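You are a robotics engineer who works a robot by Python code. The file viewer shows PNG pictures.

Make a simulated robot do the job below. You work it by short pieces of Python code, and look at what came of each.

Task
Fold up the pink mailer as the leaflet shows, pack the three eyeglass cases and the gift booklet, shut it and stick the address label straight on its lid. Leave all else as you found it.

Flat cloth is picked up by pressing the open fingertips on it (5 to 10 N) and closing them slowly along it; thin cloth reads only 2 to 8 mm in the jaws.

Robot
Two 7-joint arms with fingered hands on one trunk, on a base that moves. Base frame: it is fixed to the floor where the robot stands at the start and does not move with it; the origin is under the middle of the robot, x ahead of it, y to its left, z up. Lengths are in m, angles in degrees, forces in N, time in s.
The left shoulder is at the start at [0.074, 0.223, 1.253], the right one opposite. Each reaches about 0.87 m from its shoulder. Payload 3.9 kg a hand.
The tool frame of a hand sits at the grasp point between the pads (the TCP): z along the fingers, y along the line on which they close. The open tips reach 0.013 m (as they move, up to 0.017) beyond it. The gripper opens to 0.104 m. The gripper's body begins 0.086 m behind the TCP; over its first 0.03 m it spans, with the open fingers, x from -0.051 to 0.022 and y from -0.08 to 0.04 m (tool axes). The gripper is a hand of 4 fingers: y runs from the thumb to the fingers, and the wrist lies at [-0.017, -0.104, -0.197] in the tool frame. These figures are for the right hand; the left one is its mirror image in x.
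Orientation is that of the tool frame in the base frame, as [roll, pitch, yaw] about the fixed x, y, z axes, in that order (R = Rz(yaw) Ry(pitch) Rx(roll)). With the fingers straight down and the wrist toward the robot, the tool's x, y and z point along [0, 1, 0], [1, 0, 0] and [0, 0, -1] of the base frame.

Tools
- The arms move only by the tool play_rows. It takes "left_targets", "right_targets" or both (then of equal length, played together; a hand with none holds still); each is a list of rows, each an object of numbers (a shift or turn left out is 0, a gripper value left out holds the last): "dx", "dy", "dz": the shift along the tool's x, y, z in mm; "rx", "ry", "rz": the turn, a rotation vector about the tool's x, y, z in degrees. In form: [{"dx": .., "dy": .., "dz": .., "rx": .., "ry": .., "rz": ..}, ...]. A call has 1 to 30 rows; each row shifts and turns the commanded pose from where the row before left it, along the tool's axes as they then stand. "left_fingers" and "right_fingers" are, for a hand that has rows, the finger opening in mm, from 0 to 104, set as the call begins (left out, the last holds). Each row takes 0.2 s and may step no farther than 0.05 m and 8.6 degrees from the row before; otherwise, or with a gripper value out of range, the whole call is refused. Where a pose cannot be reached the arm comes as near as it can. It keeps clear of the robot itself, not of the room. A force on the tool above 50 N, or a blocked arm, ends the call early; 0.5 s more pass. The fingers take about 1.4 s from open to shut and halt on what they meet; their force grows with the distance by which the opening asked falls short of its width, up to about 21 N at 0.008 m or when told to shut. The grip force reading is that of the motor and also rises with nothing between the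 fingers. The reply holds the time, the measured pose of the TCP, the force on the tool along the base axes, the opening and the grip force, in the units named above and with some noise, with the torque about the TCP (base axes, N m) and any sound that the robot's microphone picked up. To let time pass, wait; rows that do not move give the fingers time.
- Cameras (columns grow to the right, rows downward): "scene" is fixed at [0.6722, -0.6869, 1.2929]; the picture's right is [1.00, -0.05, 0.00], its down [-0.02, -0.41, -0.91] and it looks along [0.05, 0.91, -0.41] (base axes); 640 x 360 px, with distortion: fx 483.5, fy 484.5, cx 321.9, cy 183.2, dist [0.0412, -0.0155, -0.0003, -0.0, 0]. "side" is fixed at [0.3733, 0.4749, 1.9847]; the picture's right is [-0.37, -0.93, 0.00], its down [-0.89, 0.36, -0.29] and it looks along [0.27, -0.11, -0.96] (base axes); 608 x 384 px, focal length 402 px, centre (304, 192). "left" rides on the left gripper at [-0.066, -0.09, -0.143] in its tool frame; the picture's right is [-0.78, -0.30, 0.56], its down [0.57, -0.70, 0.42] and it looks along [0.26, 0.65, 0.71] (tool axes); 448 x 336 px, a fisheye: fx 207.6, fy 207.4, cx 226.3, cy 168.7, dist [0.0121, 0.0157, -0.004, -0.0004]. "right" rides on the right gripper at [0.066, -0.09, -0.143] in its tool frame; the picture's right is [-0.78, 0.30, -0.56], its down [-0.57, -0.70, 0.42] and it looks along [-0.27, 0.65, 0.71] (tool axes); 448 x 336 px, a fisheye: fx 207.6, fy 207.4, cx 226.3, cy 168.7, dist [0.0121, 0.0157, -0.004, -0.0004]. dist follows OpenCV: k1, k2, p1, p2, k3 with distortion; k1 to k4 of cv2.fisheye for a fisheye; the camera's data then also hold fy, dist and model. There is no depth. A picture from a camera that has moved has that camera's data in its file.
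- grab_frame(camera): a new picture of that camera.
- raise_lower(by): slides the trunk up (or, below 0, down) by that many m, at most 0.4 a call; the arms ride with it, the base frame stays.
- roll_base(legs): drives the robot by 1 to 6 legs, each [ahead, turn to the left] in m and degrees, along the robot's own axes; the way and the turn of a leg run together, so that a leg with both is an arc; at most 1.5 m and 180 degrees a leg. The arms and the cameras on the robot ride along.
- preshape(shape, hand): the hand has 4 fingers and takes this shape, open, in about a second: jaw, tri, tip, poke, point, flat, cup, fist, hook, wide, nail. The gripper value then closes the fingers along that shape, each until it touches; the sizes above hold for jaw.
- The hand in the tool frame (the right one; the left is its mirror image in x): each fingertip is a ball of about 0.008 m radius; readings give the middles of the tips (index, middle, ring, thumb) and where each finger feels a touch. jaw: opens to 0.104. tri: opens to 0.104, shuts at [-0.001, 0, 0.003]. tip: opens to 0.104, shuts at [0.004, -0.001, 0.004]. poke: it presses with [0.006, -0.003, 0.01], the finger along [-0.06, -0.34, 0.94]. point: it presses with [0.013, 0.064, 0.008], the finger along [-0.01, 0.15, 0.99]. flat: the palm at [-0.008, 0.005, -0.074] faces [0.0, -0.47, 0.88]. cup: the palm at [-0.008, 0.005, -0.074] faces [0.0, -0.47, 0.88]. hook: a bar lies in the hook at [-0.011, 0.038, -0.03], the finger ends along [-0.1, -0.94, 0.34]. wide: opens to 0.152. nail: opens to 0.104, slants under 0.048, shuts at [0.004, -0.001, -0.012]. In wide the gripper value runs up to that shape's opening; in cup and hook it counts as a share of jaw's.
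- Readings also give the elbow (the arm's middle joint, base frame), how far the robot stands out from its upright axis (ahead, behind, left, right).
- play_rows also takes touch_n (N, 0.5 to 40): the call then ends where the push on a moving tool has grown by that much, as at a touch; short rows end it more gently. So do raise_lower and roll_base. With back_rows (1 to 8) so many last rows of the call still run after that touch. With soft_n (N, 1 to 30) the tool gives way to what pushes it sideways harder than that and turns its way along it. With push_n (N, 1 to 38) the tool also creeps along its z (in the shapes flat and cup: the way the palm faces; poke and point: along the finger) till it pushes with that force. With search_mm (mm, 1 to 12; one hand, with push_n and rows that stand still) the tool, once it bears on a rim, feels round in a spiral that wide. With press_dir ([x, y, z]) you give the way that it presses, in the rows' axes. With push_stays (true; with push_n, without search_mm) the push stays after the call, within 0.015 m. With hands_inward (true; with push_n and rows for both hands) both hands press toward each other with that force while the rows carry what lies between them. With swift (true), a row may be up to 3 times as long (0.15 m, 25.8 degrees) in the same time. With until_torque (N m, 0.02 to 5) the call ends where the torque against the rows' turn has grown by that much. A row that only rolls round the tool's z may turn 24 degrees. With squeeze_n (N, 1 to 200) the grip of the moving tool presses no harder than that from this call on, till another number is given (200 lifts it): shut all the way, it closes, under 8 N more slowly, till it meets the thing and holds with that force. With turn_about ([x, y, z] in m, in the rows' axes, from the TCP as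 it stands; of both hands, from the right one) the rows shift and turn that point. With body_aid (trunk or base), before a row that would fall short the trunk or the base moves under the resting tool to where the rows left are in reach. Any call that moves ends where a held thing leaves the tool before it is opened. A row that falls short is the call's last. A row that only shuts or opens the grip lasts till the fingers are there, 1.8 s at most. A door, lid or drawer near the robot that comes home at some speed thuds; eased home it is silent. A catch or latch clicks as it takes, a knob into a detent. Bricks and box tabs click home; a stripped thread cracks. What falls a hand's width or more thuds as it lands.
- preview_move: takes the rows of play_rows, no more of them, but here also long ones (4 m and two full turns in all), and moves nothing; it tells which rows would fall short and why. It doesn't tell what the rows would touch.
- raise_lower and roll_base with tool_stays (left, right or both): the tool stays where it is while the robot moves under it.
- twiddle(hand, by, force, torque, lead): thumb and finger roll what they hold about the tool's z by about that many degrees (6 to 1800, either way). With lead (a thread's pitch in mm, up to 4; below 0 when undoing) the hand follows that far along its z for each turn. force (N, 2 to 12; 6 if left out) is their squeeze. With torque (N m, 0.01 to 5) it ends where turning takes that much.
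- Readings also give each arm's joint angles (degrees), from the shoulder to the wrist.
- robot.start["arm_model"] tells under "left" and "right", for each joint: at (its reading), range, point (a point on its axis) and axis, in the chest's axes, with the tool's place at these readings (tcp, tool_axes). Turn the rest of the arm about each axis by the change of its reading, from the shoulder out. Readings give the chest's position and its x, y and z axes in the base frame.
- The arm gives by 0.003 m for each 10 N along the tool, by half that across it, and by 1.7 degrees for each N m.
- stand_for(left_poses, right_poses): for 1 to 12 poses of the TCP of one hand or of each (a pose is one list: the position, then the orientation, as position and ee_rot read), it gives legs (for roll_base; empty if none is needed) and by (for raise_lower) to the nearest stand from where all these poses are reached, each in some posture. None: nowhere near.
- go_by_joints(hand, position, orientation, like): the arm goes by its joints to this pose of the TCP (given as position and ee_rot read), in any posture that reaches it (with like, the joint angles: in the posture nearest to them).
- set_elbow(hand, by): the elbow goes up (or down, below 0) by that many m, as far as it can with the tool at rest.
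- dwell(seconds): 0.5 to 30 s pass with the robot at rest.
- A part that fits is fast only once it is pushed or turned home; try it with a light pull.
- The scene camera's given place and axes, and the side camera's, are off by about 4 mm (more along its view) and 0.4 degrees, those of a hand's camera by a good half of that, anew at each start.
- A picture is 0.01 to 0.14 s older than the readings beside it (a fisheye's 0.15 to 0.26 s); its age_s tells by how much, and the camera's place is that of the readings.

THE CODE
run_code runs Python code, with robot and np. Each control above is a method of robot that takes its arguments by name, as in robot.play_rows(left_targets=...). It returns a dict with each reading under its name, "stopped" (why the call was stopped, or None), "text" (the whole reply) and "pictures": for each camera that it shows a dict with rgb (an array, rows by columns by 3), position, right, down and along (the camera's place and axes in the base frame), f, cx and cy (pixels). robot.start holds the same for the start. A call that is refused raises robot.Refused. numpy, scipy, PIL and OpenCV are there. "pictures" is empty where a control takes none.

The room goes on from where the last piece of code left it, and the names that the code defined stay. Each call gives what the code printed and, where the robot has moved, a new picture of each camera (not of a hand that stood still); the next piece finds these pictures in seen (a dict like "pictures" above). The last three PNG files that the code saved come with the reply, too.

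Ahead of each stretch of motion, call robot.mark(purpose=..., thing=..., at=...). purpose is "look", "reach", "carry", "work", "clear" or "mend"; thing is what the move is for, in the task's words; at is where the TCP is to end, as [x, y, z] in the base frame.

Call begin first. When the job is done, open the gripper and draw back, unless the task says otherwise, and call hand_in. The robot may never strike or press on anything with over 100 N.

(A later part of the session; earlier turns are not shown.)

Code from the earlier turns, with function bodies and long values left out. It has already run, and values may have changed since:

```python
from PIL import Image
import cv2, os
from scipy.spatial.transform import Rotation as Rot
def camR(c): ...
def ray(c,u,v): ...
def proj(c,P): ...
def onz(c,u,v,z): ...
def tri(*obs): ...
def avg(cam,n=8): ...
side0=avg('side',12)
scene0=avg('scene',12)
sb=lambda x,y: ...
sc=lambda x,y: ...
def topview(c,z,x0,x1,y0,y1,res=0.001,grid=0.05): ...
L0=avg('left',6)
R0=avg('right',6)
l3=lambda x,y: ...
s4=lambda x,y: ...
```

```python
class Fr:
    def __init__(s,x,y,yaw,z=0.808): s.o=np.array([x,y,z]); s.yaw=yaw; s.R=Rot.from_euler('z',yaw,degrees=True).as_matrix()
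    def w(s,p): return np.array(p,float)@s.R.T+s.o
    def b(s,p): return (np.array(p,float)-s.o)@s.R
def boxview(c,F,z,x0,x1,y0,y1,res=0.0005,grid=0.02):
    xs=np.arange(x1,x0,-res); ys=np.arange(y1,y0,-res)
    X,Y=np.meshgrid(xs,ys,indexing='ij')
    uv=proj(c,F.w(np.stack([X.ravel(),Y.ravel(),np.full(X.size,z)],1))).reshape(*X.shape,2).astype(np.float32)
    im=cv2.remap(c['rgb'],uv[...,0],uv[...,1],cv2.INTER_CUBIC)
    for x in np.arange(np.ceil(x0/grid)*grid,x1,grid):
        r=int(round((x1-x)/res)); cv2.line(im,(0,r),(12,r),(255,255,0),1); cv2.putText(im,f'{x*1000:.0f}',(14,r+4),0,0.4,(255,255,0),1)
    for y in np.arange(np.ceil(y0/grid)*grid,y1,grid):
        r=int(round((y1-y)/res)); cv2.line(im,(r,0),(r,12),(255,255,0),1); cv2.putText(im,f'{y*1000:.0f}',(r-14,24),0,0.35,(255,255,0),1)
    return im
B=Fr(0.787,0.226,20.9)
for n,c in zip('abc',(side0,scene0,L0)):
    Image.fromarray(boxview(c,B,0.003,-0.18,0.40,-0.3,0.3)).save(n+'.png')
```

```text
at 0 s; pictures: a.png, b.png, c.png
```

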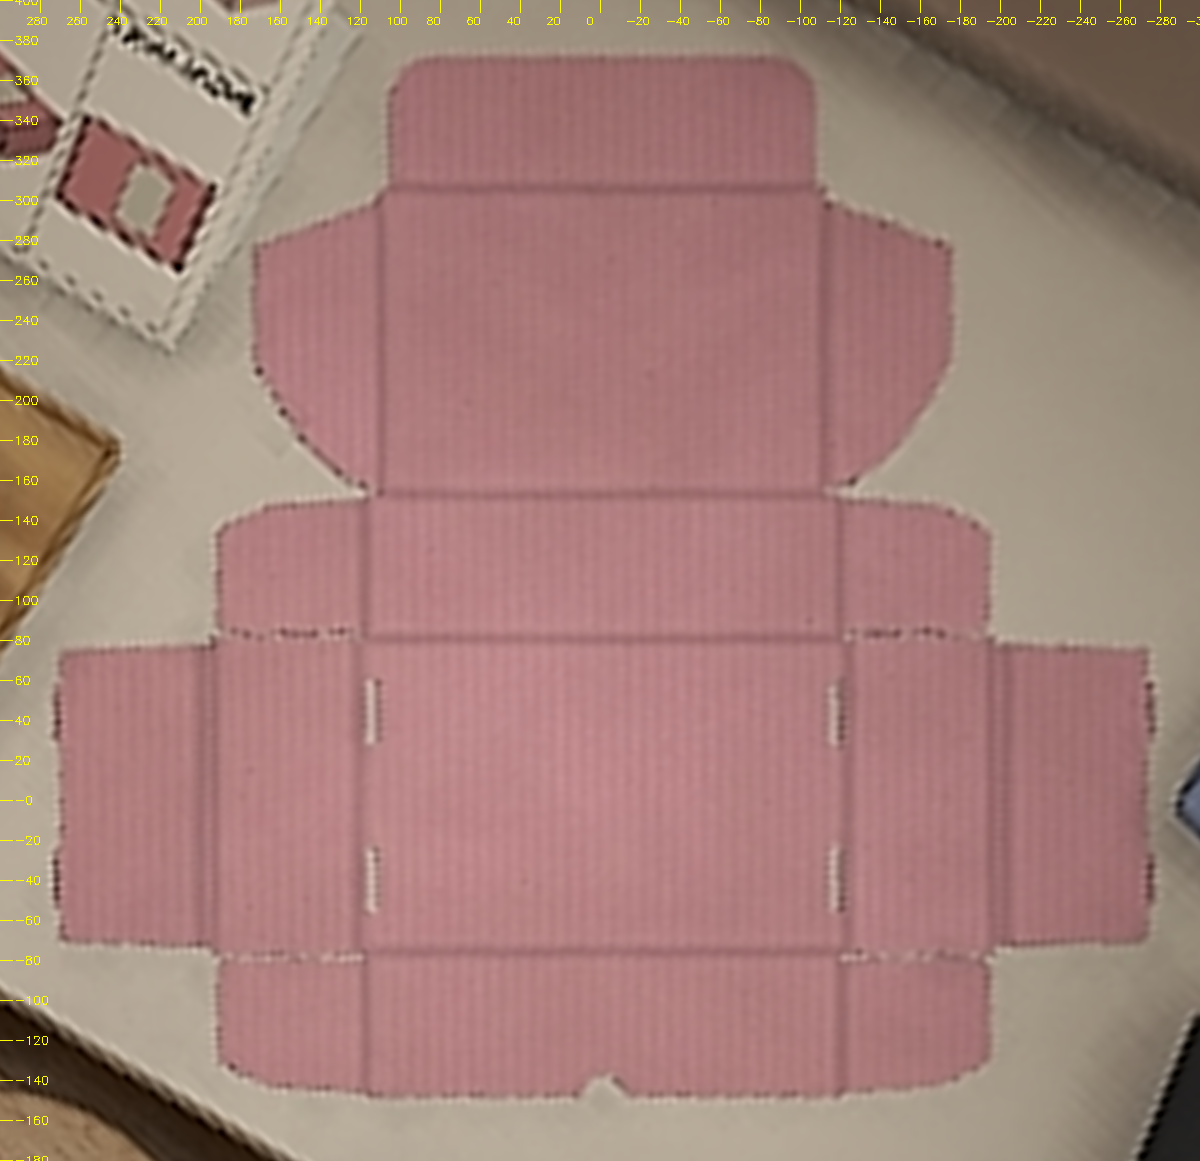

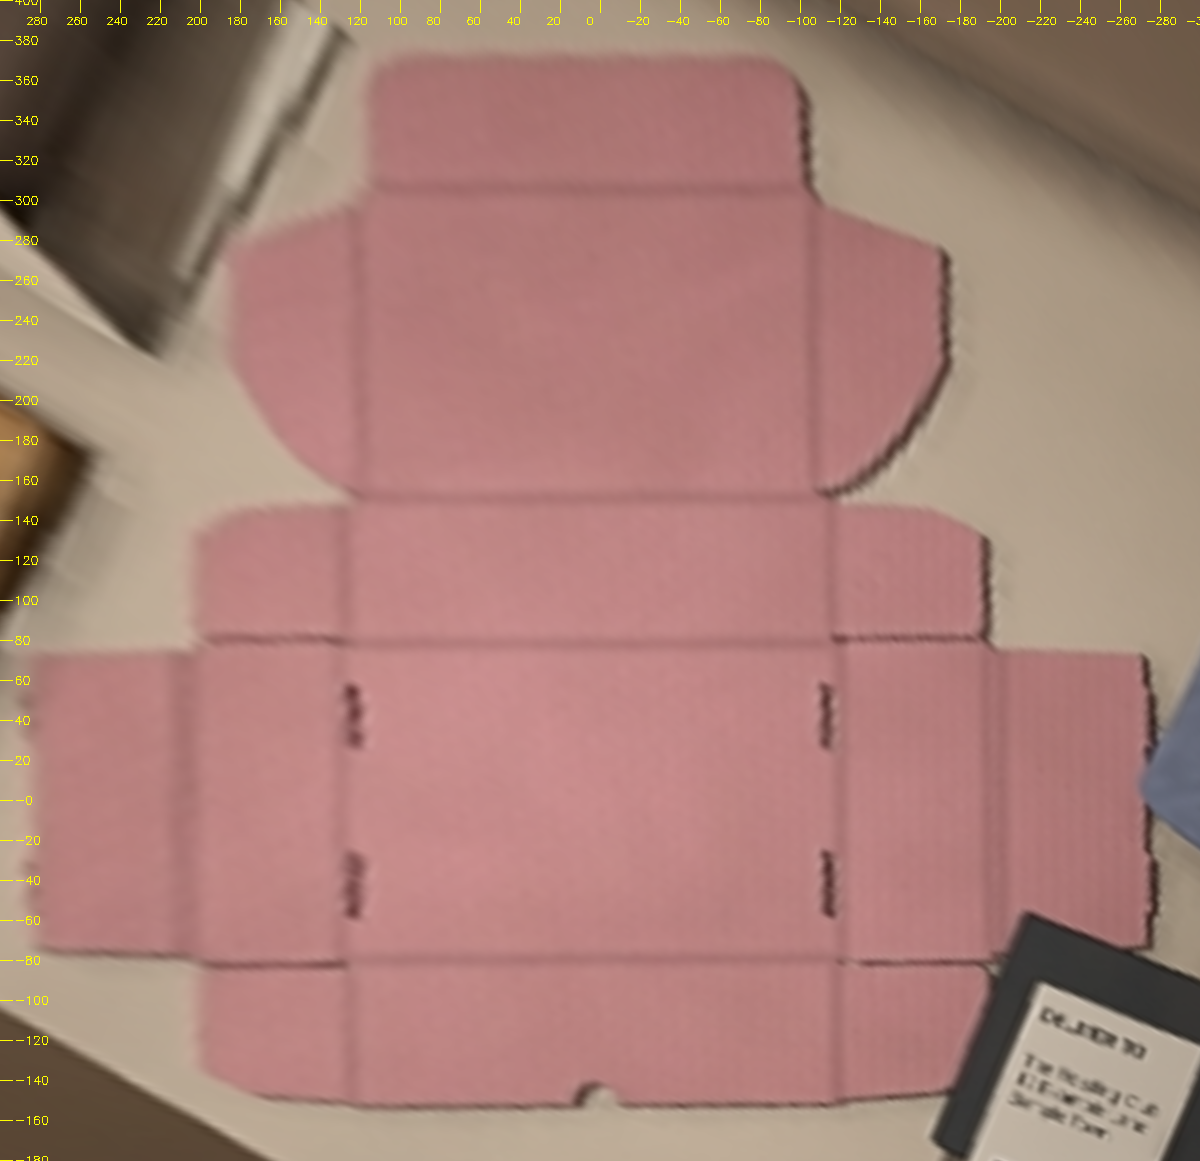

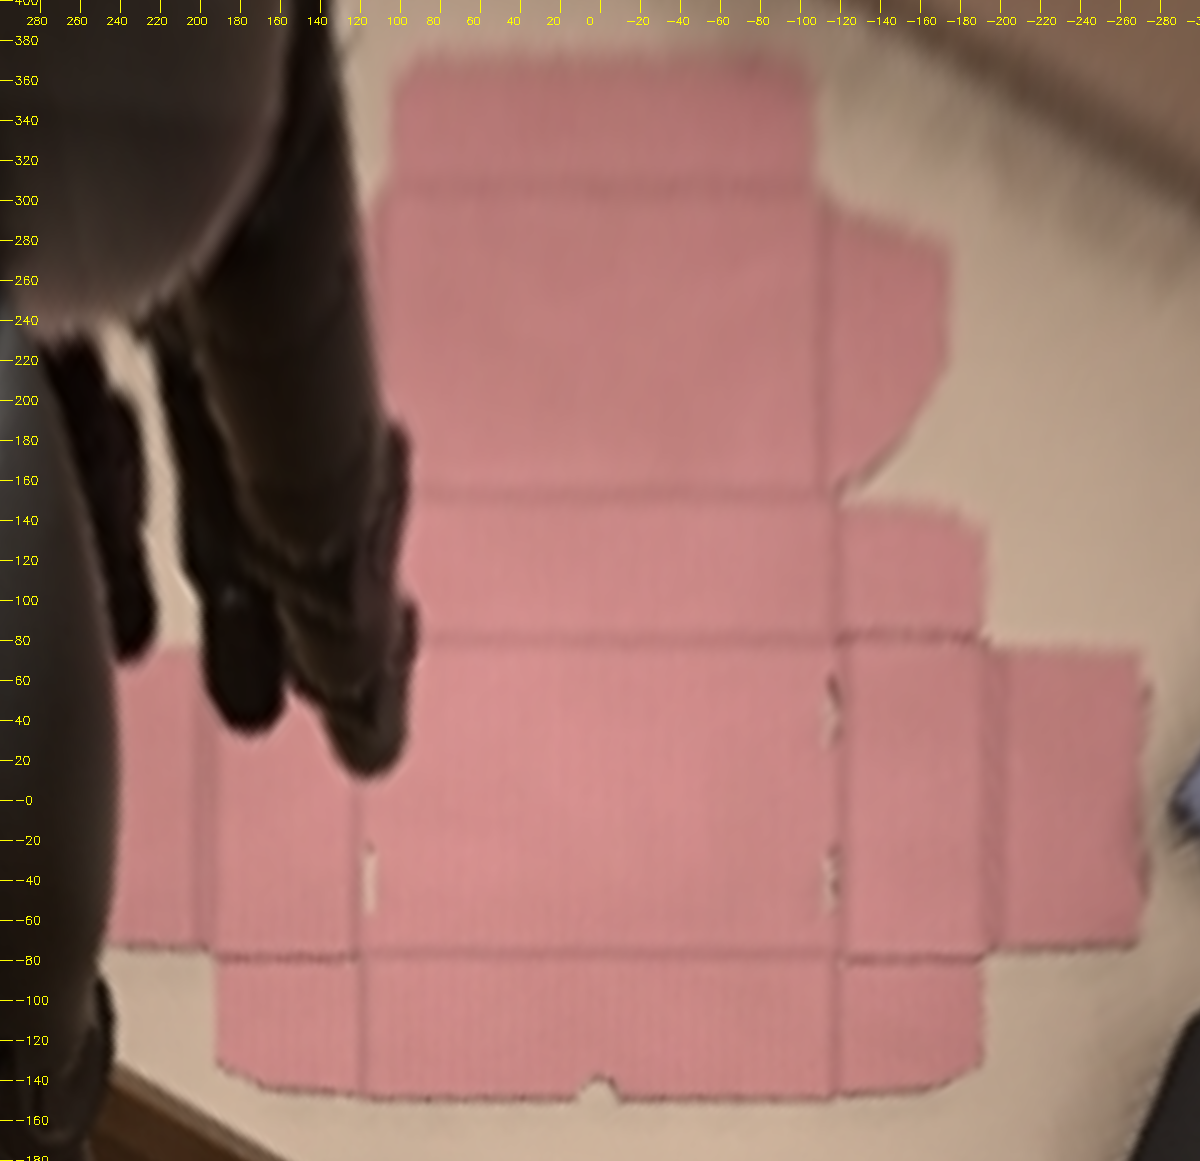

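```python
from scipy.optimize import least_squares
AM=robot.start['arm_model']
B=Fr(0.789,0.226,20.9)
def fk(h,q,allp=False):
    m=AM[h]; R=np.eye(3); t=np.zeros(3); pts=[]
    for i in range(7):
        p=np.array(m['point'][i]); a=np.array(m['axis'][i]); a=a/np.linalg.norm(a)
        pts.append(R@p+t)
        Ri=Rot.from_rotvec(a*np.radians(q[i]-m['at'][i])).as_matrix()
        t=t+R@(p-Ri@p); R=R@Ri
    P=R@np.array(m['tcp'])+t; RR=R@np.array(m['tool_axes']).T
    return (P,RR,np.array(pts)) if allp else (P,RR)
def ik(h,P,R,stand,q0=None,wreg=1e-4):
    # stand=(x,y,heading,chest z)
    Rs=Rot.from_euler('z',stand[2],degrees=True).as_matrix()
    Pc=Rs.T@(np.array(P)-[stand[0],stand[1],stand[3]]); Rc=Rs.T@R
    rg=np.array(AM[h]['range']); 
    if q0 is None: q0=np.array([30,25,-10,90,0,-60,10.])
    q0=np.clip(q0,rg[:,0]+2.1,rg[:,1]-2.1)
    def f(q):
        p,r=fk(h,q)
        return np.r_[(p-Pc),0.2*Rot.from_matrix(r@Rc.T).as_rotvec(),wreg*np.radians(q-q0)*10]
    s=least_squares(f,q0,bounds=(rg[:,0]+2,rg[:,1]-2),xtol=1e-6,max_nfev=60)
    e=f(s.x); _,_,pts=fk(h,s.x,True)
    return s.x,np.linalg.norm(e[:3]),np.degrees(np.linalg.norm(e[3:6])/0.2),pts@Rs.T+[stand[0],stand[1],stand[3]]
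RD=np.array([[0,1,0],[1,0,0],[0,0,-1.]]).T  # fingers down, wrist toward robot
def ori(yaw=0,pitch=0,roll=0,F=None):
    # yaw: heading of thumb->fingers line; pitch>0: fingers swing forward/up; roll about forward axis
    R=Rot.from_euler('z',yaw,degrees=True).as_matrix()@Rot.from_euler('x',roll,degrees=True).as_matrix()@Rot.from_euler('y',-pitch,degrees=True).as_matrix()@RD
    return (F.R@R) if F else R
for h in ('left','right'):
    _,_,p=fk(h,AM[h]['at'],True); print(np.linalg.norm(p[3]-p[1]),np.linalg.norm(p[5]-p[3]))
tests=[('left',(-0.13,0.04,0.01),0,0),('left',(-0.0,0.04,0.06),0,0),('right',(0.0,-0.08,0.0),20,0),('right',(0.19,-0.14,0.01),60,0),('left',(0.19,0.14,0.01),-60,0),('right',(0.0,-0.25,0.01),90,0),('left',(0.0,0.25,0.01),-90,0),('right',(0.0,-0.05,0.05),90,0),('left',(0.0,0.05,0.05),-90,0),('right',(0.3,-0.11,0.01),90,0),('right',(0.1,-0.05,0.3),0,40)]
for st in [(0.215,-0.005,20.9,1.2),(0.215,-0.005,20.9,1.3),(0.215,-0.005,20.9,1.1)]:
    print(st)
    for h,p,y,pt in tests:
        q,e,ea,pts=ik(h,B.w(p),ori(y,pt,0,B),st); print(h,p,y,q.round(),round(e*1000,1),round(ea,1),'elbow',pts[3].round(2))
```

```text
0.2906977296092971 0.3494537165348224
0.2906611257117126 0.3474141908443004
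(0.215, -0.005, 20.9, 1.2)
left (-0.13, 0.04, 0.01) 0 [  0.   4. -38. 111. -19. -79.  38.] 0.0 0.0 elbow [0.22 0.24 0.91]
left (-0.0, 0.04, 0.06) 0 [ 24.  -0. -25.  91.  -9. -80.  33.] 0.0 0.0 elbow [0.35 0.26 0.95]
right (0.0, -0.08, 0.0) 20 [ 21.   8. -25.  89.   9. -68.  13.] 0.0 0.0 elbow [ 0.49 -0.16  0.94]
right (0.19, -0.14, 0.01) 60 [ 69.  17. -49.  21.  91. -47. -58.] 35.1 9.3 elbow [ 0.64 -0.08  1.13]
left (0.19, 0.14, 0.01) -60 [ 69.  18. -48.  21.  91. -48. -60.] 35.2 9.4 elbow [0.48 0.34 1.13]
right (0.0, -0.25, 0.01) 90 [ 39.  21.  -1.  63.  58. -97. -81.] 0.0 0.0 elbow [ 0.59 -0.18  1.01]
left (0.0, 0.25, 0.01) -90 [ 39.  22.   0.  61.  59. -98. -84.] 0.0 0.0 elbow [0.37 0.38 1.02]
right (0.0, -0.05, 0.05) 90 [ 42.   8. -14.  71.  54. -91. -60.] 0.0 0.0 elbow [ 0.57 -0.11  1.01]
left (0.0, 0.05, 0.05) -90 [ 41.  10. -13.  72.  55. -92. -62.] 0.0 0.0 elbow [0.41 0.32 1.01]
right (0.3, -0.11, 0.01) 90 [ 72.  14. -48.  21.  91. -45. -83.] 121.9 29.5 elbow [ 0.63 -0.07  1.13]
right (0.1, -0.05, 0.3) 0 [ 38.   1. -23.  94. -26. -61.  38.] 0.0 0.0 elbow [ 0.54 -0.09  0.99]
(0.215, -0.005, 20.9, 1.3)
left (-0.13, 0.04, 0.01) 0 [ -4.   3. -37.  96. -23. -62.  41.] 0.0 0.0 elbow [0.21 0.23 1.01]
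left (-0.0, 0.04, 0.06) 0 [ 20.  -1. -26.  79. -12. -65.  36.] 0.0 0.0 elbow [0.33 0.25 1.04]
right (0.0, -0.08, 0.0) 20 [ 20.   5. -26.  74.   6. -52.  11.] 0.0 0.0 elbow [ 0.48 -0.15  1.04]
right (0.19, -0.14, 0.01) 60 [ 62.  14. -52.  21.  91. -36. -61.] 59.9 13.3 elbow [ 0.62 -0.08  1.19]
left (0.19, 0.14, 0.01) -60 [ 62.  15. -50.  21.  91. -37. -63.] 59.7 13.5 elbow [0.46 0.33 1.19]
right (0.0, -0.25, 0.01) 90 [ 45.  17.  -1.  36.  55. -84. -97.] 0.0 0.0 elbow [ 0.6  -0.15  1.13]
left (0.0, 0.25, 0.01) -90 [  48.   19.   -1.   30.   57.  -84. -101.] 0.1 0.0 elbow [0.41 0.37 1.15]
right (0.0, -0.05, 0.05) 90 [ 42.   4. -14.  54.  51. -80. -72.] 0.0 0.0 elbow [ 0.56 -0.09  1.1 ]
left (0.0, 0.05, 0.05) -90 [ 41.   6. -13.  56.  52. -81. -73.] 0.0 0.0 elbow [0.41 0.3  1.1 ]
right (0.3, -0.11, 0.01) 90 [ 65.  12. -51.  21.  91. -36. -86.] 150.2 31.5 elbow [ 0.62 -0.07  1.2 ]
right (0.1, -0.05, 0.3) 0 [ 27.  -0. -25.  88. -36. -48.  46.] 0.0 0.0 elbow [ 0.5  -0.11  1.05]
(0.215, -0.005, 20.9, 1.1)
left (-0.13, 0.04, 0.01) 0 [  9.   2. -36. 121. -16. -97.  34.] 0.0 0.0 elbow [0.27 0.25 0.82]
left (-0.0, 0.04, 0.06) 0 [ 33.  -1. -22.  98.  -6. -95.  30.] 0.0 0.0 elbow [0.38 0.26 0.87]
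right (0.0, -0.08, 0.0) 20 [ 27.   8. -22.  99.  12. -83.  14.] 0.0 0.0 elbow [ 0.52 -0.15  0.86]
right (0.19, -0.14, 0.01) 60 [ 77.  19. -47.  21.  90. -58. -55.] 21.8 6.4 elbow [ 0.65 -0.08  1.07]
left (0.19, 0.14, 0.01) -60 [ 77.  21. -46.  21.  90. -59. -56.] 22.0 6.5 elbow [0.49 0.34 1.07]
right (0.0, -0.25, 0.01) 90 [  41.   24.    1.   74.   62. -107.  -71.] 0.0 0.0 elbow [ 0.6  -0.19  0.93]
left (0.0, 0.25, 0.01) -90 [  42.   25.    3.   72.   63. -108.  -73.] 0.0 0.0 elbow [0.38 0.4  0.93]
right (0.0, -0.05, 0.05) 90 [  48.   10.  -11.   79.   57. -100.  -51.] 0.0 0.0 elbow [ 0.59 -0.11  0.93]
left (0.0, 0.05, 0.05) -90 [  47.   12.  -10.   80.   58. -102.  -53.] 0.0 0.0 elbow [0.42 0.33 0.93]
right (0.3, -0.11, 0.01) 90 [ 78.  17. -46.  21.  91. -52. -80.] 104.5 28.1 elbow [ 0.64 -0.06  1.07]
right (0.1, -0.05, 0.3) 0 [ 51.   3. -19.  94. -18. -72.  34.] 0.0 0.0 elbow [ 0.58 -0.07  0.94]
at 0 s; pictures: none, as the robot has not moved
```

```python
print('disp top',[tri(*o)[0] for o in [((L0,*l3(1083,107)),(R0,*l3(690,397)),(scene0,*sc(622,1212))),((L0,*l3(998,163)),(R0,*l3(588,318)),(scene0,*sc(570,998)))]])
print('disp bottom FL',onz(L0,*l3(1090,268),0.808),onz(R0,*l3(498,427),0.808), 'BL',onz(L0,*l3(1013,220),0.808))
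tv=lambda px,py:np.array([1.3-py/1000,1.1-px/1000,0.808])
for n,p in dict(dispFL=tv(1189,613),dispBL=tv(1189,520),shirt=tv(1145,410),trayFR=tv(545,665),trayBR=tv(588,433),leaf=tv(597,380),edge1=tv(1292,815),edge2=tv(470,685)).items(): print(n,p[:2],B.b(p)[:2])
B1=Fr(*B.w((-0.09,0.0,0))[:2],20.9); print(B1.o)
tests=[('right',(-0.02,-0.06,0.0),10,0,0),('left',(0.21,0.14,0.02),-56,20,0),('left',(0.21,0.14,0.02),-56,0,0),('left',(-0.11,0.09,0.0),0,0,0),('left',(-0.0,0.09,0.06),0,0,0),('right',(0.0,-0.07,0.0),90,0,0),('right',(0.0,-0.25,0.01),90,0,0),('right',(0.0,-0.25,0.01),90,20,0),('left',(0.0,0.25,0.01),-90,0,0),('right',(0.0,-0.05,0.13),90,0,0),('left',(0.0,0.05,0.13),-90,0,0),('left',(0.0,0.07,0.0),-90,0,0)]
for st in [(0.235,-0.015,8,1.25),(0.235,-0.015,8,1.18),(0.23,-0.02,15,1.25)]:
    print(st)
    for h,p,y,pt,rl in tests:
        q,e,ea,pts=ik(h,B1.w(p),ori(y,pt,rl,B1),st); print(h,p,y,pt,q.round(),round(e*1000,1),round(ea,1),'elbow',pts[3].round(2))
```

```text
disp top [array([ 0.7885, -0.2055,  0.8771]), array([ 0.7906, -0.0922,  0.8773])]
disp bottom FL [ 0.6883 -0.0916  0.808 ] [ 0.6927 -0.0902  0.808 ] BL [ 0.791 -0.089  0.808]
dispFL [ 0.687 -0.089] [-0.2077 -0.2579]
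dispBL [ 0.78  -0.089] [-0.1208 -0.2911]
shirt [ 0.89  -0.045] [-0.0023 -0.2892]
trayFR [0.635 0.555] [-0.0265  0.3623]
trayBR [0.867 0.512] [0.1749 0.2394]
leaf [0.92  0.503] [0.2212 0.212 ]
edge1 [ 0.485 -0.192] [-0.4331 -0.282 ]
edge2 [0.615 0.63 ] [-0.0184  0.4395]
[0.7049 0.1939 0.808 ]
(0.235, -0.015, 8, 1.25)
right (-0.02, -0.06, 0.0) 10 0 [  8.  -1. -46.  92. -12. -65.  29.] 0.0 0.0 elbow [ 0.39 -0.19  0.97]
left (0.21, 0.14, 0.02) -56 20 [ 27.  20.  16.  63.  63. -66. -67.] 0.0 0.0 elbow [0.42 0.33 1.03]
left (0.21, 0.14, 0.02) -56 0 [ 33.  24.   2.  60.  50. -70. -50.] 0.0 0.0 elbow [0.45 0.34 1.05]
left (-0.11, 0.09, 0.0) 0 0 [-34.  12. -27. 127. -24. -61.  38.] 0.0 0.0 elbow [0.12 0.23 1.  ]
left (-0.0, 0.09, 0.06) 0 0 [-11.  10. -17. 122. -12. -77.  30.] 0.0 0.0 elbow [0.24 0.25 0.96]
right (0.0, -0.07, 0.0) 90 0 [ 31.   1. -31.  75.  51. -82. -63.] 0.0 0.0 elbow [ 0.5  -0.18  1.01]
right (0.0, -0.25, 0.01) 90 0 [ 30.  17. -20.  78.  63. -91. -76.] 0.0 0.0 elbow [ 0.52 -0.26  1.02]
right (0.0, -0.25, 0.01) 90 20 [  32.    8.    1.   64.   66. -100.  -91.] 0.0 0.0 elbow [ 0.52 -0.23  1.02]
left (0.0, 0.25, 0.01) -90 0 [ -0.  31.  13.  96.  68. -97. -79.] 0.0 0.0 elbow [0.28 0.37 1.01]
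right (0.0, -0.05, 0.13) 90 0 [ 37.   3. -30.  90.  55. -94. -48.] 0.0 0.0 elbow [ 0.53 -0.17  1.03]
left (0.0, 0.05, 0.13) -90 0 [ 10.  28.  -5. 118.  64. -97. -44.] 0.0 0.0 elbow [0.34 0.36 1.  ]
left (0.0, 0.07, 0.0) -90 0 [  4.  27. -10. 104.  60. -83. -59.] 0.0 0.0 elbow [0.31 0.35 0.99]
(0.235, -0.015, 8, 1.18)
right (-0.02, -0.06, 0.0) 10 0 [ 12.  -1. -46. 102.  -9. -77.  28.] 0.0 0.0 elbow [ 0.41 -0.19  0.9 ]
left (0.21, 0.14, 0.02) -56 20 [ 26.  23.  15.  75.  62. -72. -56.] 0.0 0.0 elbow [0.42 0.34 0.96]
left (0.21, 0.14, 0.02) -56 0 [ 33.  27.   3.  71.  50. -78. -43.] 0.0 0.0 elbow [0.45 0.35 0.99]
left (-0.11, 0.09, 0.0) 0 0 [-31.  15. -28. 138. -22. -74.  36.] 0.0 0.0 elbow [0.13 0.25 0.93]
left (-0.0, 0.09, 0.06) 0 0 [ -5.  10. -16. 130. -10. -90.  28.] 0.0 0.0 elbow [0.27 0.26 0.89]
right (0.0, -0.07, 0.0) 90 0 [ 33.   4. -30.  85.  53. -89. -56.] 0.0 0.0 elbow [ 0.52 -0.19  0.95]
right (0.0, -0.25, 0.01) 90 0 [  31.   17.  -15.   87.   63. -100.  -69.] 0.0 0.0 elbow [ 0.52 -0.26  0.96]
right (0.0, -0.25, 0.01) 90 20 [  30.   10.    1.   77.   70. -105.  -80.] 0.0 0.0 elbow [ 0.52 -0.24  0.95]
left (0.0, 0.25, 0.01) -90 0 [   2.   30.   19.  104.   69. -106.  -72.] 0.0 0.0 elbow [0.29 0.37 0.94]
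right (0.0, -0.05, 0.13) 90 0 [  42.    2.  -26.   94.   58. -100.  -42.] 0.0 0.0 elbow [ 0.55 -0.17  0.98]
left (0.0, 0.05, 0.13) -90 0 [  16.   28.   -0.  122.   68. -105.  -37.] 0.0 0.0 elbow [0.37 0.36 0.94]
left (0.0, 0.07, 0.0) -90 0 [  6.  28.  -6. 112.  62. -91. -52.] 0.0 0.0 elbow [0.31 0.36 0.93]
(0.23, -0.02, 15, 1.25)
right (-0.02, -0.06, 0.0) 10 0 [  5.   2. -42.  97. -13. -66.  30.] 0.0 0.0 elbow [ 0.4  -0.2   0.96]
left (0.21, 0.14, 0.02) -56 20 [ 39.  16.  13.  49.  62. -65. -72.] 0.0 0.0 elbow [0.43 0.33 1.06]
left (0.21, 0.14, 0.02) -56 0 [ 46.  18.  -2.  44.  49. -67. -56.] 0.0 0.0 elbow [0.46 0.33 1.09]
left (-0.11, 0.09, 0.0) 0 0 [-25.  13. -32. 123. -22. -64.  37.] 0.0 0.0 elbow [0.12 0.23 0.98]
left (-0.0, 0.09, 0.06) 0 0 [ -4.  10. -23. 116. -11. -77.  30.] 0.0 0.0 elbow [0.24 0.25 0.96]
right (0.0, -0.07, 0.0) 90 0 [ 27.   8. -28.  82.  52. -82. -60.] 0.0 0.0 elbow [ 0.51 -0.19  1.  ]
right (0.0, -0.25, 0.01) 90 0 [ 23.  19. -12.  84.  60. -93. -75.] 0.0 0.0 elbow [ 0.52 -0.26  1.01]
right (0.0, -0.25, 0.01) 90 20 [ 25.  14.   4.  71.  70. -99. -88.] 0.0 0.0 elbow [ 0.52 -0.23  1.01]
left (0.0, 0.25, 0.01) -90 0 [ 10.  29.   6.  90.  65. -97. -80.] 0.0 0.0 elbow [0.28 0.37 1.01]
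right (0.0, -0.05, 0.13) 90 0 [ 33.   9. -26.  96.  56. -94. -46.] 0.0 0.0 elbow [ 0.54 -0.18  1.02]
left (0.0, 0.05, 0.13) -90 0 [ 19.  24. -12. 111.  63. -97. -46.] 0.0 0.0 elbow [0.34 0.35 1.01]
left (0.0, 0.07, 0.0) -90 0 [ 13.  23. -16.  97.  59. -84. -61.] 0.0 0.0 elbow [0.31 0.34 0.99]
at 0 s; pictures: none, as the robot has not moved
```

```python
from scipy.spatial.transform import Slerp
S=dict(robot.start); CMD={}
def Rm(e): return Rot.from_euler('xyz',e,degrees=True).as_matrix()
def meas(h): return np.array(S[h+'_position'],float),Rm(S[h+'_ee_rot'])
def upd(r):
    for k,v in r.items():
        if k not in('pictures',): S[k]=v
    return r
def sync(*hs):
    for h in hs or ('left','right'): CMD[h]=meas(h)
def tips(h,F=None):
    P,R=meas(h); T=np.array(S[h+'_fingertips'])@R.T+P
    return F.b(T) if F else T
def rep(r=None,hs=('left','right')):
    if r is not None:
        print('t',r.get('t'),'stopped:',r.get('stopped'))
        known=('t:','left_position','left_ee_rot','left_force','left_moment','left_grip','left_shape','left_fingertips','left_joint','left_elbow','right_position','right_ee_rot','right_force','right_moment','right_grip','right_shape','right_fingertips','right_joint','right_elbow','trunk travel','robot x','stands out','chest ')
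        for l in r['text'].split('\n'):
            if not l.startswith(known): print('  |',l)
    for h in hs:
        P,R=meas(h); e=(P-CMD[h][0])*1000 if h in CMD else 0
        print(h,'B pos',(B.b(P)*1000).round(1),'err',np.round(B.R.T@e,1) if h in CMD else '','F(B)',(B.R.T@np.array(S[h+'_force'])).round(1),'w',S[h+'_grip_width'],'gf',S[h+'_gripper_force'],'q',np.round(S[h+'_joint angles']).astype(int).tolist(),'elb',np.round(S[h+'_elbow'],2))
        print('    tips',(tips(h,B)*1000).round(1).tolist())
robot.mark(purpose='reach',thing='pink mailer',at=[0.70,-0.13,1.07])
r=upd(robot.roll_base(legs=[[0.10,-8],[0.135,16]])); sync(); print(r['text'])
```

```text
t: 2.7
left_position: [0.6503, 0.3007, 1.0833]
left_ee_rot: [180.0, 0.0, 97.5]
left_force: [0.0, -0.1, -0.4]
left_moment: [0.02, 0.01, 0.02]
left_grip_width: 0.1038
left_gripper_force: 0.0
left_shape: jaw
left_fingertips: [[-0.0117, 0.0596, 0.0028], [0.0104, 0.0596, 0.0039], [0.0343, 0.06, 0.0004], [0.0011, -0.0599, 0.0006]]
left_joint angles: [10.5, 23.8, -2.4, 143.7, 20.0, -113.0, 24.1]
left_elbow: [0.3436, 0.3467, 0.9994]
right_position: [0.7166, -0.1265, 1.0679]
right_ee_rot: [-179.9, -0.1, 97.6]
right_force: [-0.7, 0.6, 0.0]
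right_moment: [0.01, -0.01, -0.01]
right_grip_width: 0.1036
right_gripper_force: 0.0
right_shape: jaw
right_fingertips: [[0.0115, 0.0593, 0.0034], [-0.0115, 0.0608, 0.0043], [-0.0354, 0.0594, -0.0004], [-0.0004, -0.0591, 0.0016]]
right_joint angles: [13.4, 6.9, -15.0, 138.7, -2.1, -114.2, 19.0]
right_elbow: [0.4317, -0.2313, 0.9797]
trunk travel left (down, up): [-0.705, 0.235]
robot x, y, heading: [0.2278, -0.0082, 7.4]
stands out: [0.541, 0.243, 0.402, 0.31]
chest position: [0.231, -0.0099, 1.2526]
chest axes: [[0.9914, 0.131, 0.0005], [-0.131, 0.9914, 0.0003], [-0.0005, -0.0004, 1.0]]
at 3 s; pictures: scene, right, left, side
```

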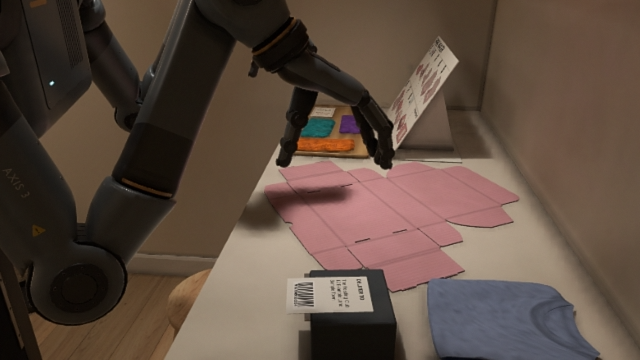

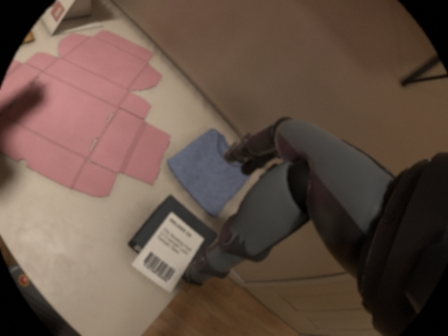

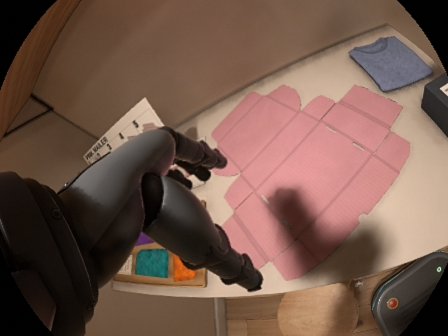

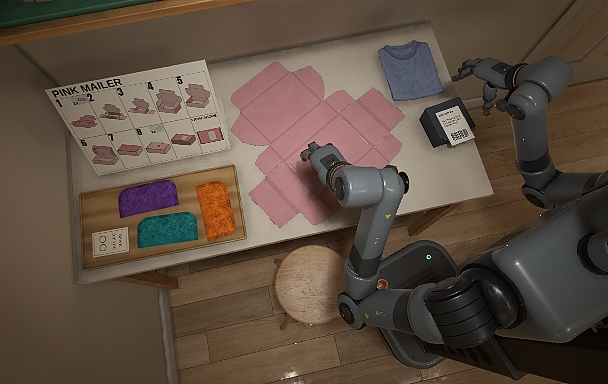

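```python
def rows_from(h,poses):
    P,R=CMD[h]; out=[]
    for p,r in poses:
        d=R.T@(p-P)*1000; rv=np.degrees(Rot.from_matrix(R.T@r).as_rotvec())
        out.append(dict(dx=float(d[0]),dy=float(d[1]),dz=float(d[2]),rx=float(rv[0]),ry=float(rv[1]),rz=float(rv[2]))); P,R=p,r
    return out
def dense(start,wps,smooth=0.0,step=0.035,astep=7.0):
    # dense polyline with cost parameter, corners rounded by smoothing
    Ps=[start[0]];Rs=[start[1]];cs=[0.]
    for p,r in wps:
        a=np.degrees(Rot.from_matrix(Rs[-1].T@r).magnitude()); c=max(np.linalg.norm(p-Ps[-1])/step,a/astep,1e-6)
        Ps.append(np.array(p,float));Rs.append(r);cs.append(cs[-1]+c)
    return np.array(Ps),Slerp(cs,Rot.from_matrix(Rs)),np.array(cs)
def sample(D,n,ease=True,smooth=0.0):
    Ps,sl,cs=D; u=np.arange(1,n+1)/n
    if ease and n>3:
        w=np.ones(n); w[0]=w[-1]=0.5; u=np.cumsum(w)/w.sum()
    out=[]
    for s in u*cs[-1]:
        s=min(s,cs[-1]); k=min(smooth,s,cs[-1]-s); ss=s+np.linspace(-k,k,7)
        out.append((np.array([np.interp(ss,cs,Ps[:,i]).mean() for i in range(3)]),sl(s).as_matrix()))
    return out
def plan(left=None,right=None,step=0.035,astep=7.0,n=None,ease=True,smooth=0.0):
    Ds={h:dense(CMD[h],w,step=step,astep=astep) for h,w in (('left',left),('right',right)) if w}
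    if n is None:
        n=int(np.ceil(max(D[2][-1] for D in Ds.values())-1e-6)); n=max(n,1)
        if ease and n>=3: n+=1
    return {h:sample(D,n,ease,smooth) for h,D in Ds.items()}
def play(pl,lf=None,rf=None,hold=0,show=True,**kw):
    n=len(next(iter(pl.values())))+hold
    pl={h:list(p)+[p[-1]]*hold for h,p in pl.items()}
    for i in range(0,n,30):
        a={h+'_targets':rows_from(h,p[i:i+30]) for h,p in pl.items()}
        if lf is not None: a['left_fingers']=lf
        if rf is not None: a['right_fingers']=rf
        r=upd(robot.play_rows(**a,**kw))
        for h,p in pl.items(): CMD[h]=p[min(i+29,n-1)]
        if r['stopped'] or 'push_n' in kw or 'soft_n' in kw:
            sync(*pl.keys())
            if r['stopped']: break
    if show: rep(r,tuple(pl.keys()))
    return r
def prev(pl):
    n=len(next(iter(pl.values())))
    r=robot.preview_move(**{h+'_targets':rows_from(h,p[:30]) for h,p in pl.items()}); print(n,'rows;',r['text'][:600])
def PB(p,yaw=0,pitch=0,roll=0,F=None):
    F=F or B; return (F.w(np.array(p)/1000.),ori(yaw,pitch,roll,F))
robot.mark(purpose='reach',thing='pink mailer',at=B.w((-0.035,-0.04,0.025)).tolist())
r=upd(robot.preshape(shape='nail',hand='left')); sync(); print(S['left_fingertips'])
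pl=plan(left=[PB((110,185,75),-56,10)],right=[PB((-70,-110,150),10),PB((-35,-40,25),15)],smooth=1.5)
prev(pl)
```

```text
[[-0.0117, 0.058, 0.0038], [0.0115, -0.0032, -0.0408], [0.0303, -0.0083, -0.0491], [0.0011, -0.0599, 0.0006]]
13 rows; every row is in reach
left fingertips at the last pose, as now bent (base frame): [[0.865, 0.394, 0.89], [0.823, 0.452, 0.923], [0.829, 0.471, 0.93], [0.777, 0.471, 0.872]]
right fingertips at the last pose, as now bent (base frame): [[0.812, 0.218, 0.83], [0.826, 0.2, 0.829], [0.84, 0.18, 0.833], [0.722, 0.139, 0.832]]
at 4 s; pictures: scene, left, side
```

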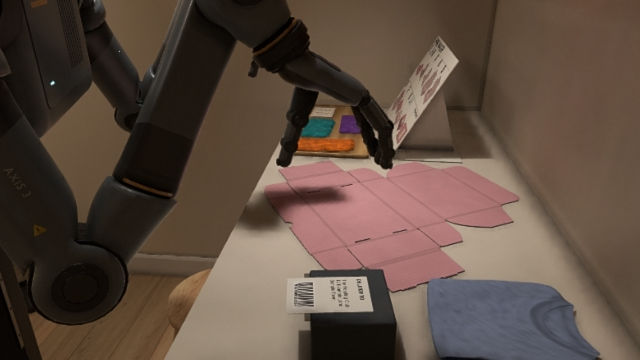

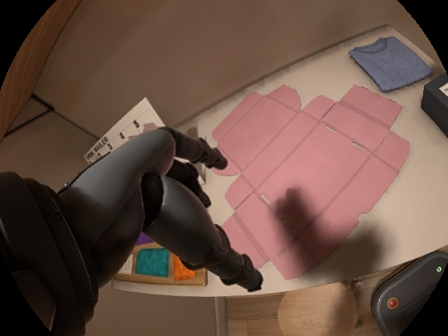

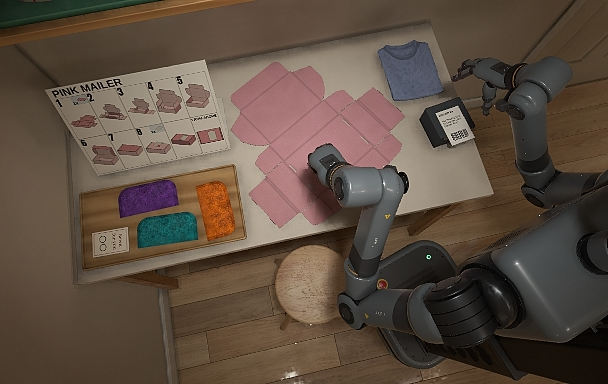

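```python
r=play(pl,lf=44,rf=40)
def crop(c,P,half=60,k=8,name=None,marks=None):
    u,v=proj(c,P)[0]; x0=int(round(u-half)); y0=int(round(v-half*0.75))
    im=Image.fromarray(c['rgb']).crop((x0,y0,x0+2*half,y0+int(1.5*half))).resize((2*half*k,int(1.5*half)*k),Image.BICUBIC)
    a=np.array(im); a=(255*(a/255.)**0.75).astype(np.uint8)
    if marks is not None:
        for m in proj(c,marks): cv2.drawMarker(a,(int((m[0]-x0+.5)*k),int((m[1]-y0+.5)*k)),(0,255,0),cv2.MARKER_CROSS,9,1)
    if name: Image.fromarray(a).save(name)
    return a,(x0,y0,k)
cs=avg('scene',4); cl=avg('left',4); cr=avg('right',4)
crop(cs,meas('left')[0],45,12,'a.png',tips('left')); crop(cl,meas('left')[0],80,7,'b.png',tips('left')); crop(cr,meas('left')[0],50,10,'c.png',tips('left'));
```

```text
t 6.8 stopped: None
  | left joints allow a turn about the tool's z of: [40.0, -180.0]
  | right joints allow a turn about the tool's z of: [60.0, -90.0]
left B pos [107.8 185.1  75.1] err [-2.2  0.1  0.1] F(B) [ 0.1 -0.5  0.1] w 0.0434 gf 0.1 q [24, 31, 7, 74, 63, -72, -52] elb [0.4  0.38 1.04]
    tips [[114.6, 157.5, 91.8], [110.8, 201.8, 119.7], [123.6, 215.5, 126.4], [88.3, 211.6, 82.3]]
right B pos [-34.9 -42.7  25.8] err [ 0.1 -2.7  0.8] F(B) [-0.2 -0.  -0.6] w 0.0396 gf 0.2 q [38, 12, -62, 83, 13, -61, 45] elb [ 0.53 -0.21  1.03]
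    tips [[-10.8, -27.8, 21.6], [-6.4, -46.5, 21.9], [0.5, -66.4, 24.7], [-63.4, -50.0, 22.8]]
at 7 s; pictures: scene, right, left, side, a.png, b.png, c.png
```

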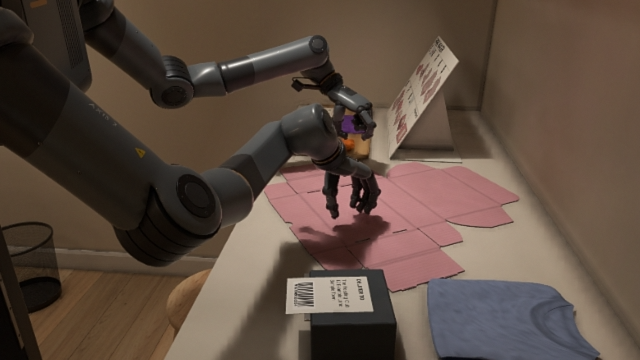

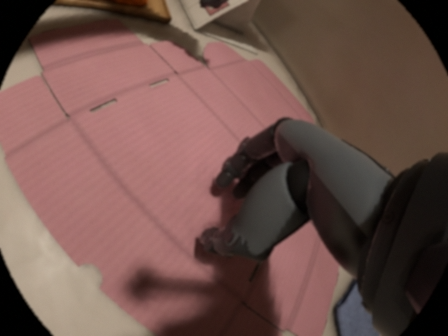

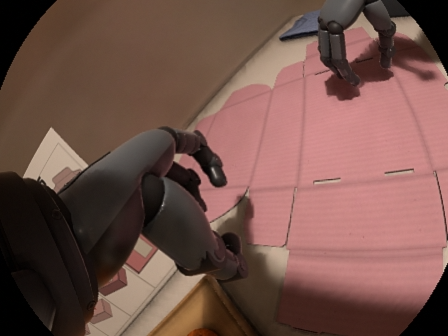

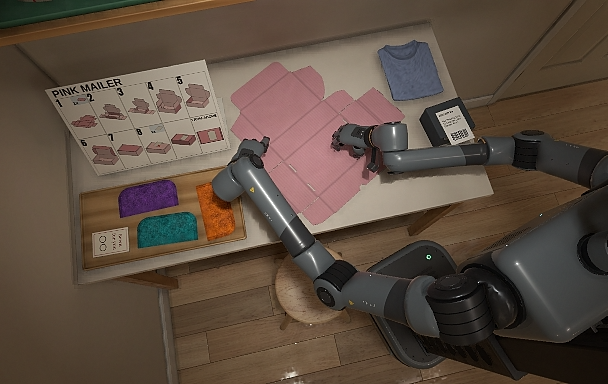

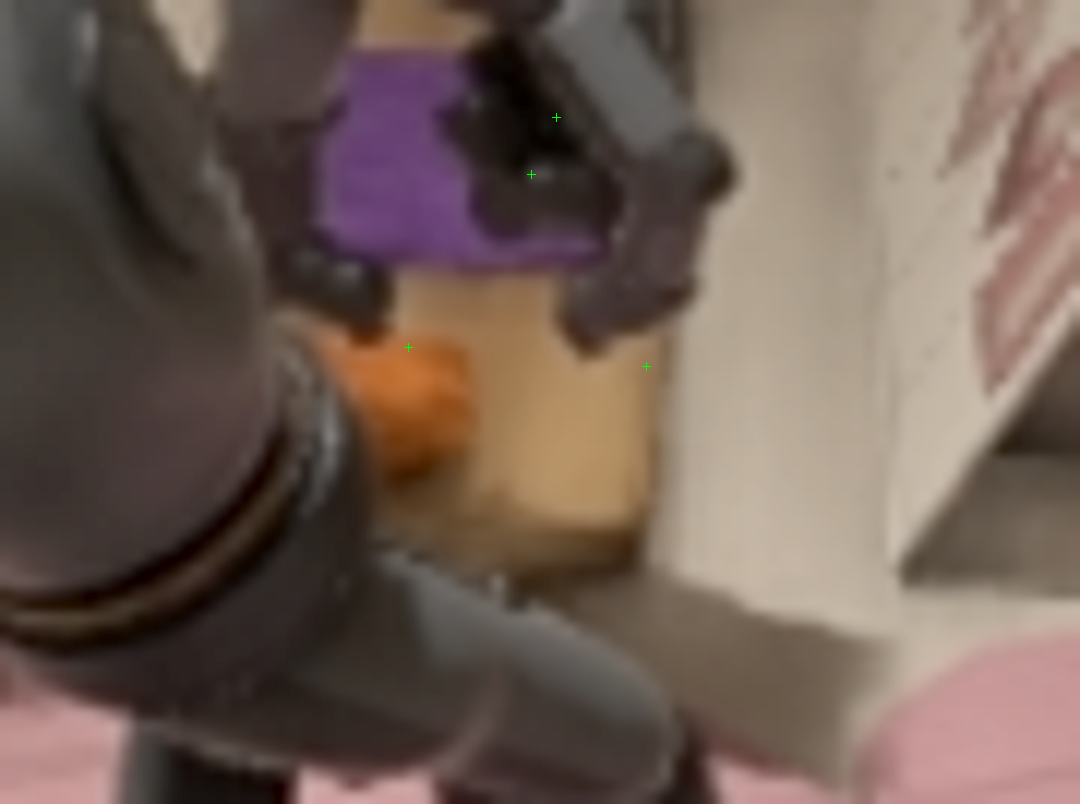

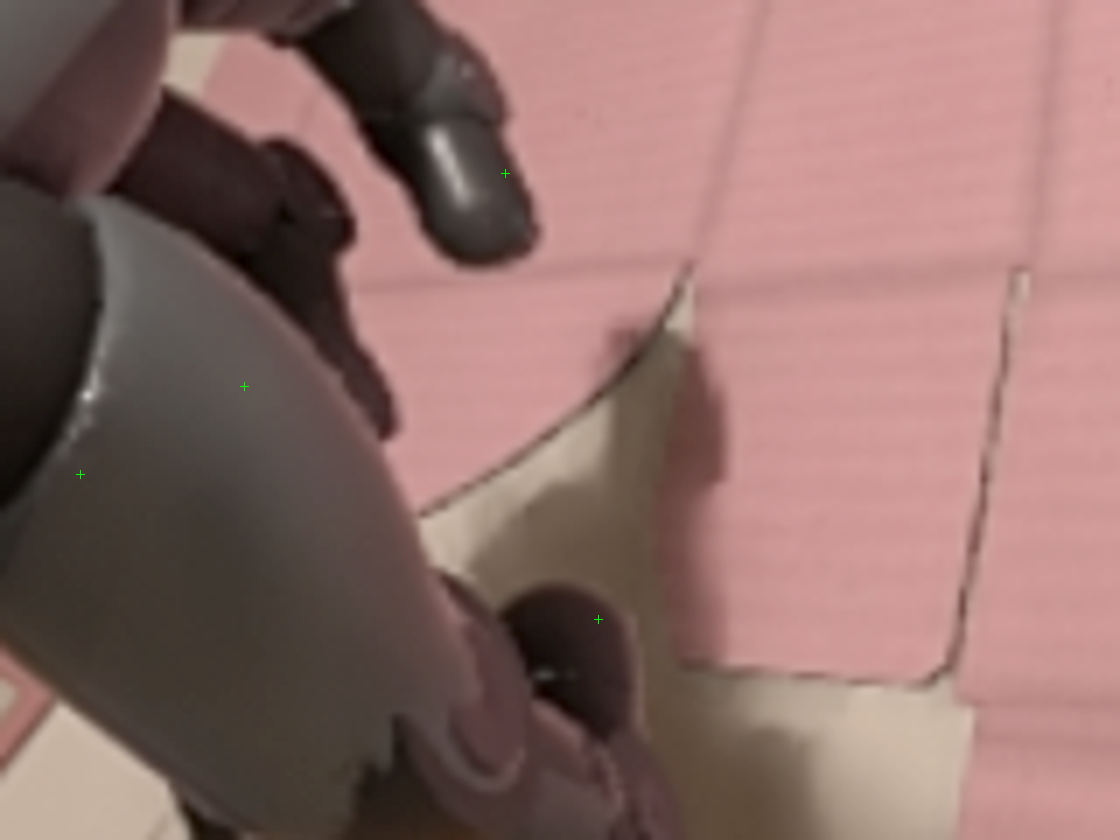

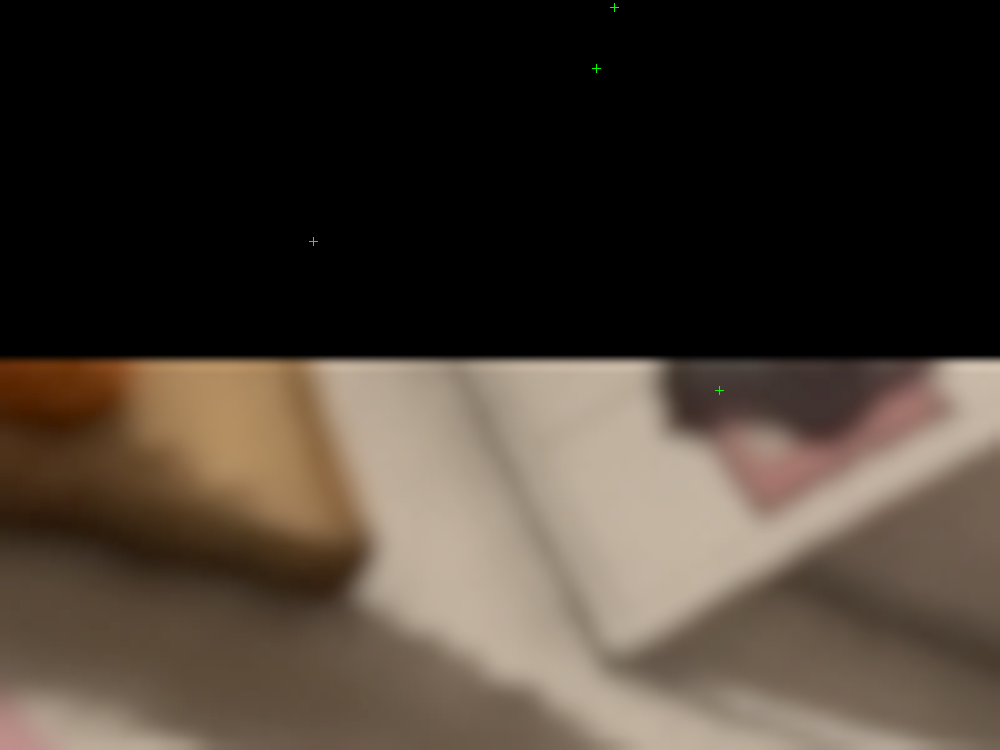

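```python
rs=[robot.grab_frame(camera='left') for _ in range(10)]
print(rs[0]['text'])
for k in ('left_position','right_position','chest position','robot x, y, heading','left_force','left_moment','left_ee_rot'):
    if k in rs[0]:
        a=np.array([r[k] for r in rs]); print(k,a.mean(0),a.std(0))
print(np.array([r['pictures']['left']['position'] for r in rs]).std(0))
print(S['left_fingertips'],S['right_fingertips'])
Image.fromarray(boxview(cl,B,0.003,-0.18,0.40,-0.3,0.3)).save('a.png')
Image.fromarray(boxview(cr,B,0.003,-0.18,0.40,-0.3,0.3)).save('b.png')
```

```text
taken
[0. 0. 0.]
[[-0.0099, 0.0291, -0.0118], [0.0117, -0.0042, -0.0461], [0.03, -0.0072, -0.0534], [-0.0013, -0.0311, -0.0128]] [[0.0082, 0.0271, 0.0043], [-0.011, 0.0266, 0.0039], [-0.032, 0.0282, 0.0011], [0.0002, -0.0294, 0.0029]]
at 7 s; pictures: a.png, b.png
```

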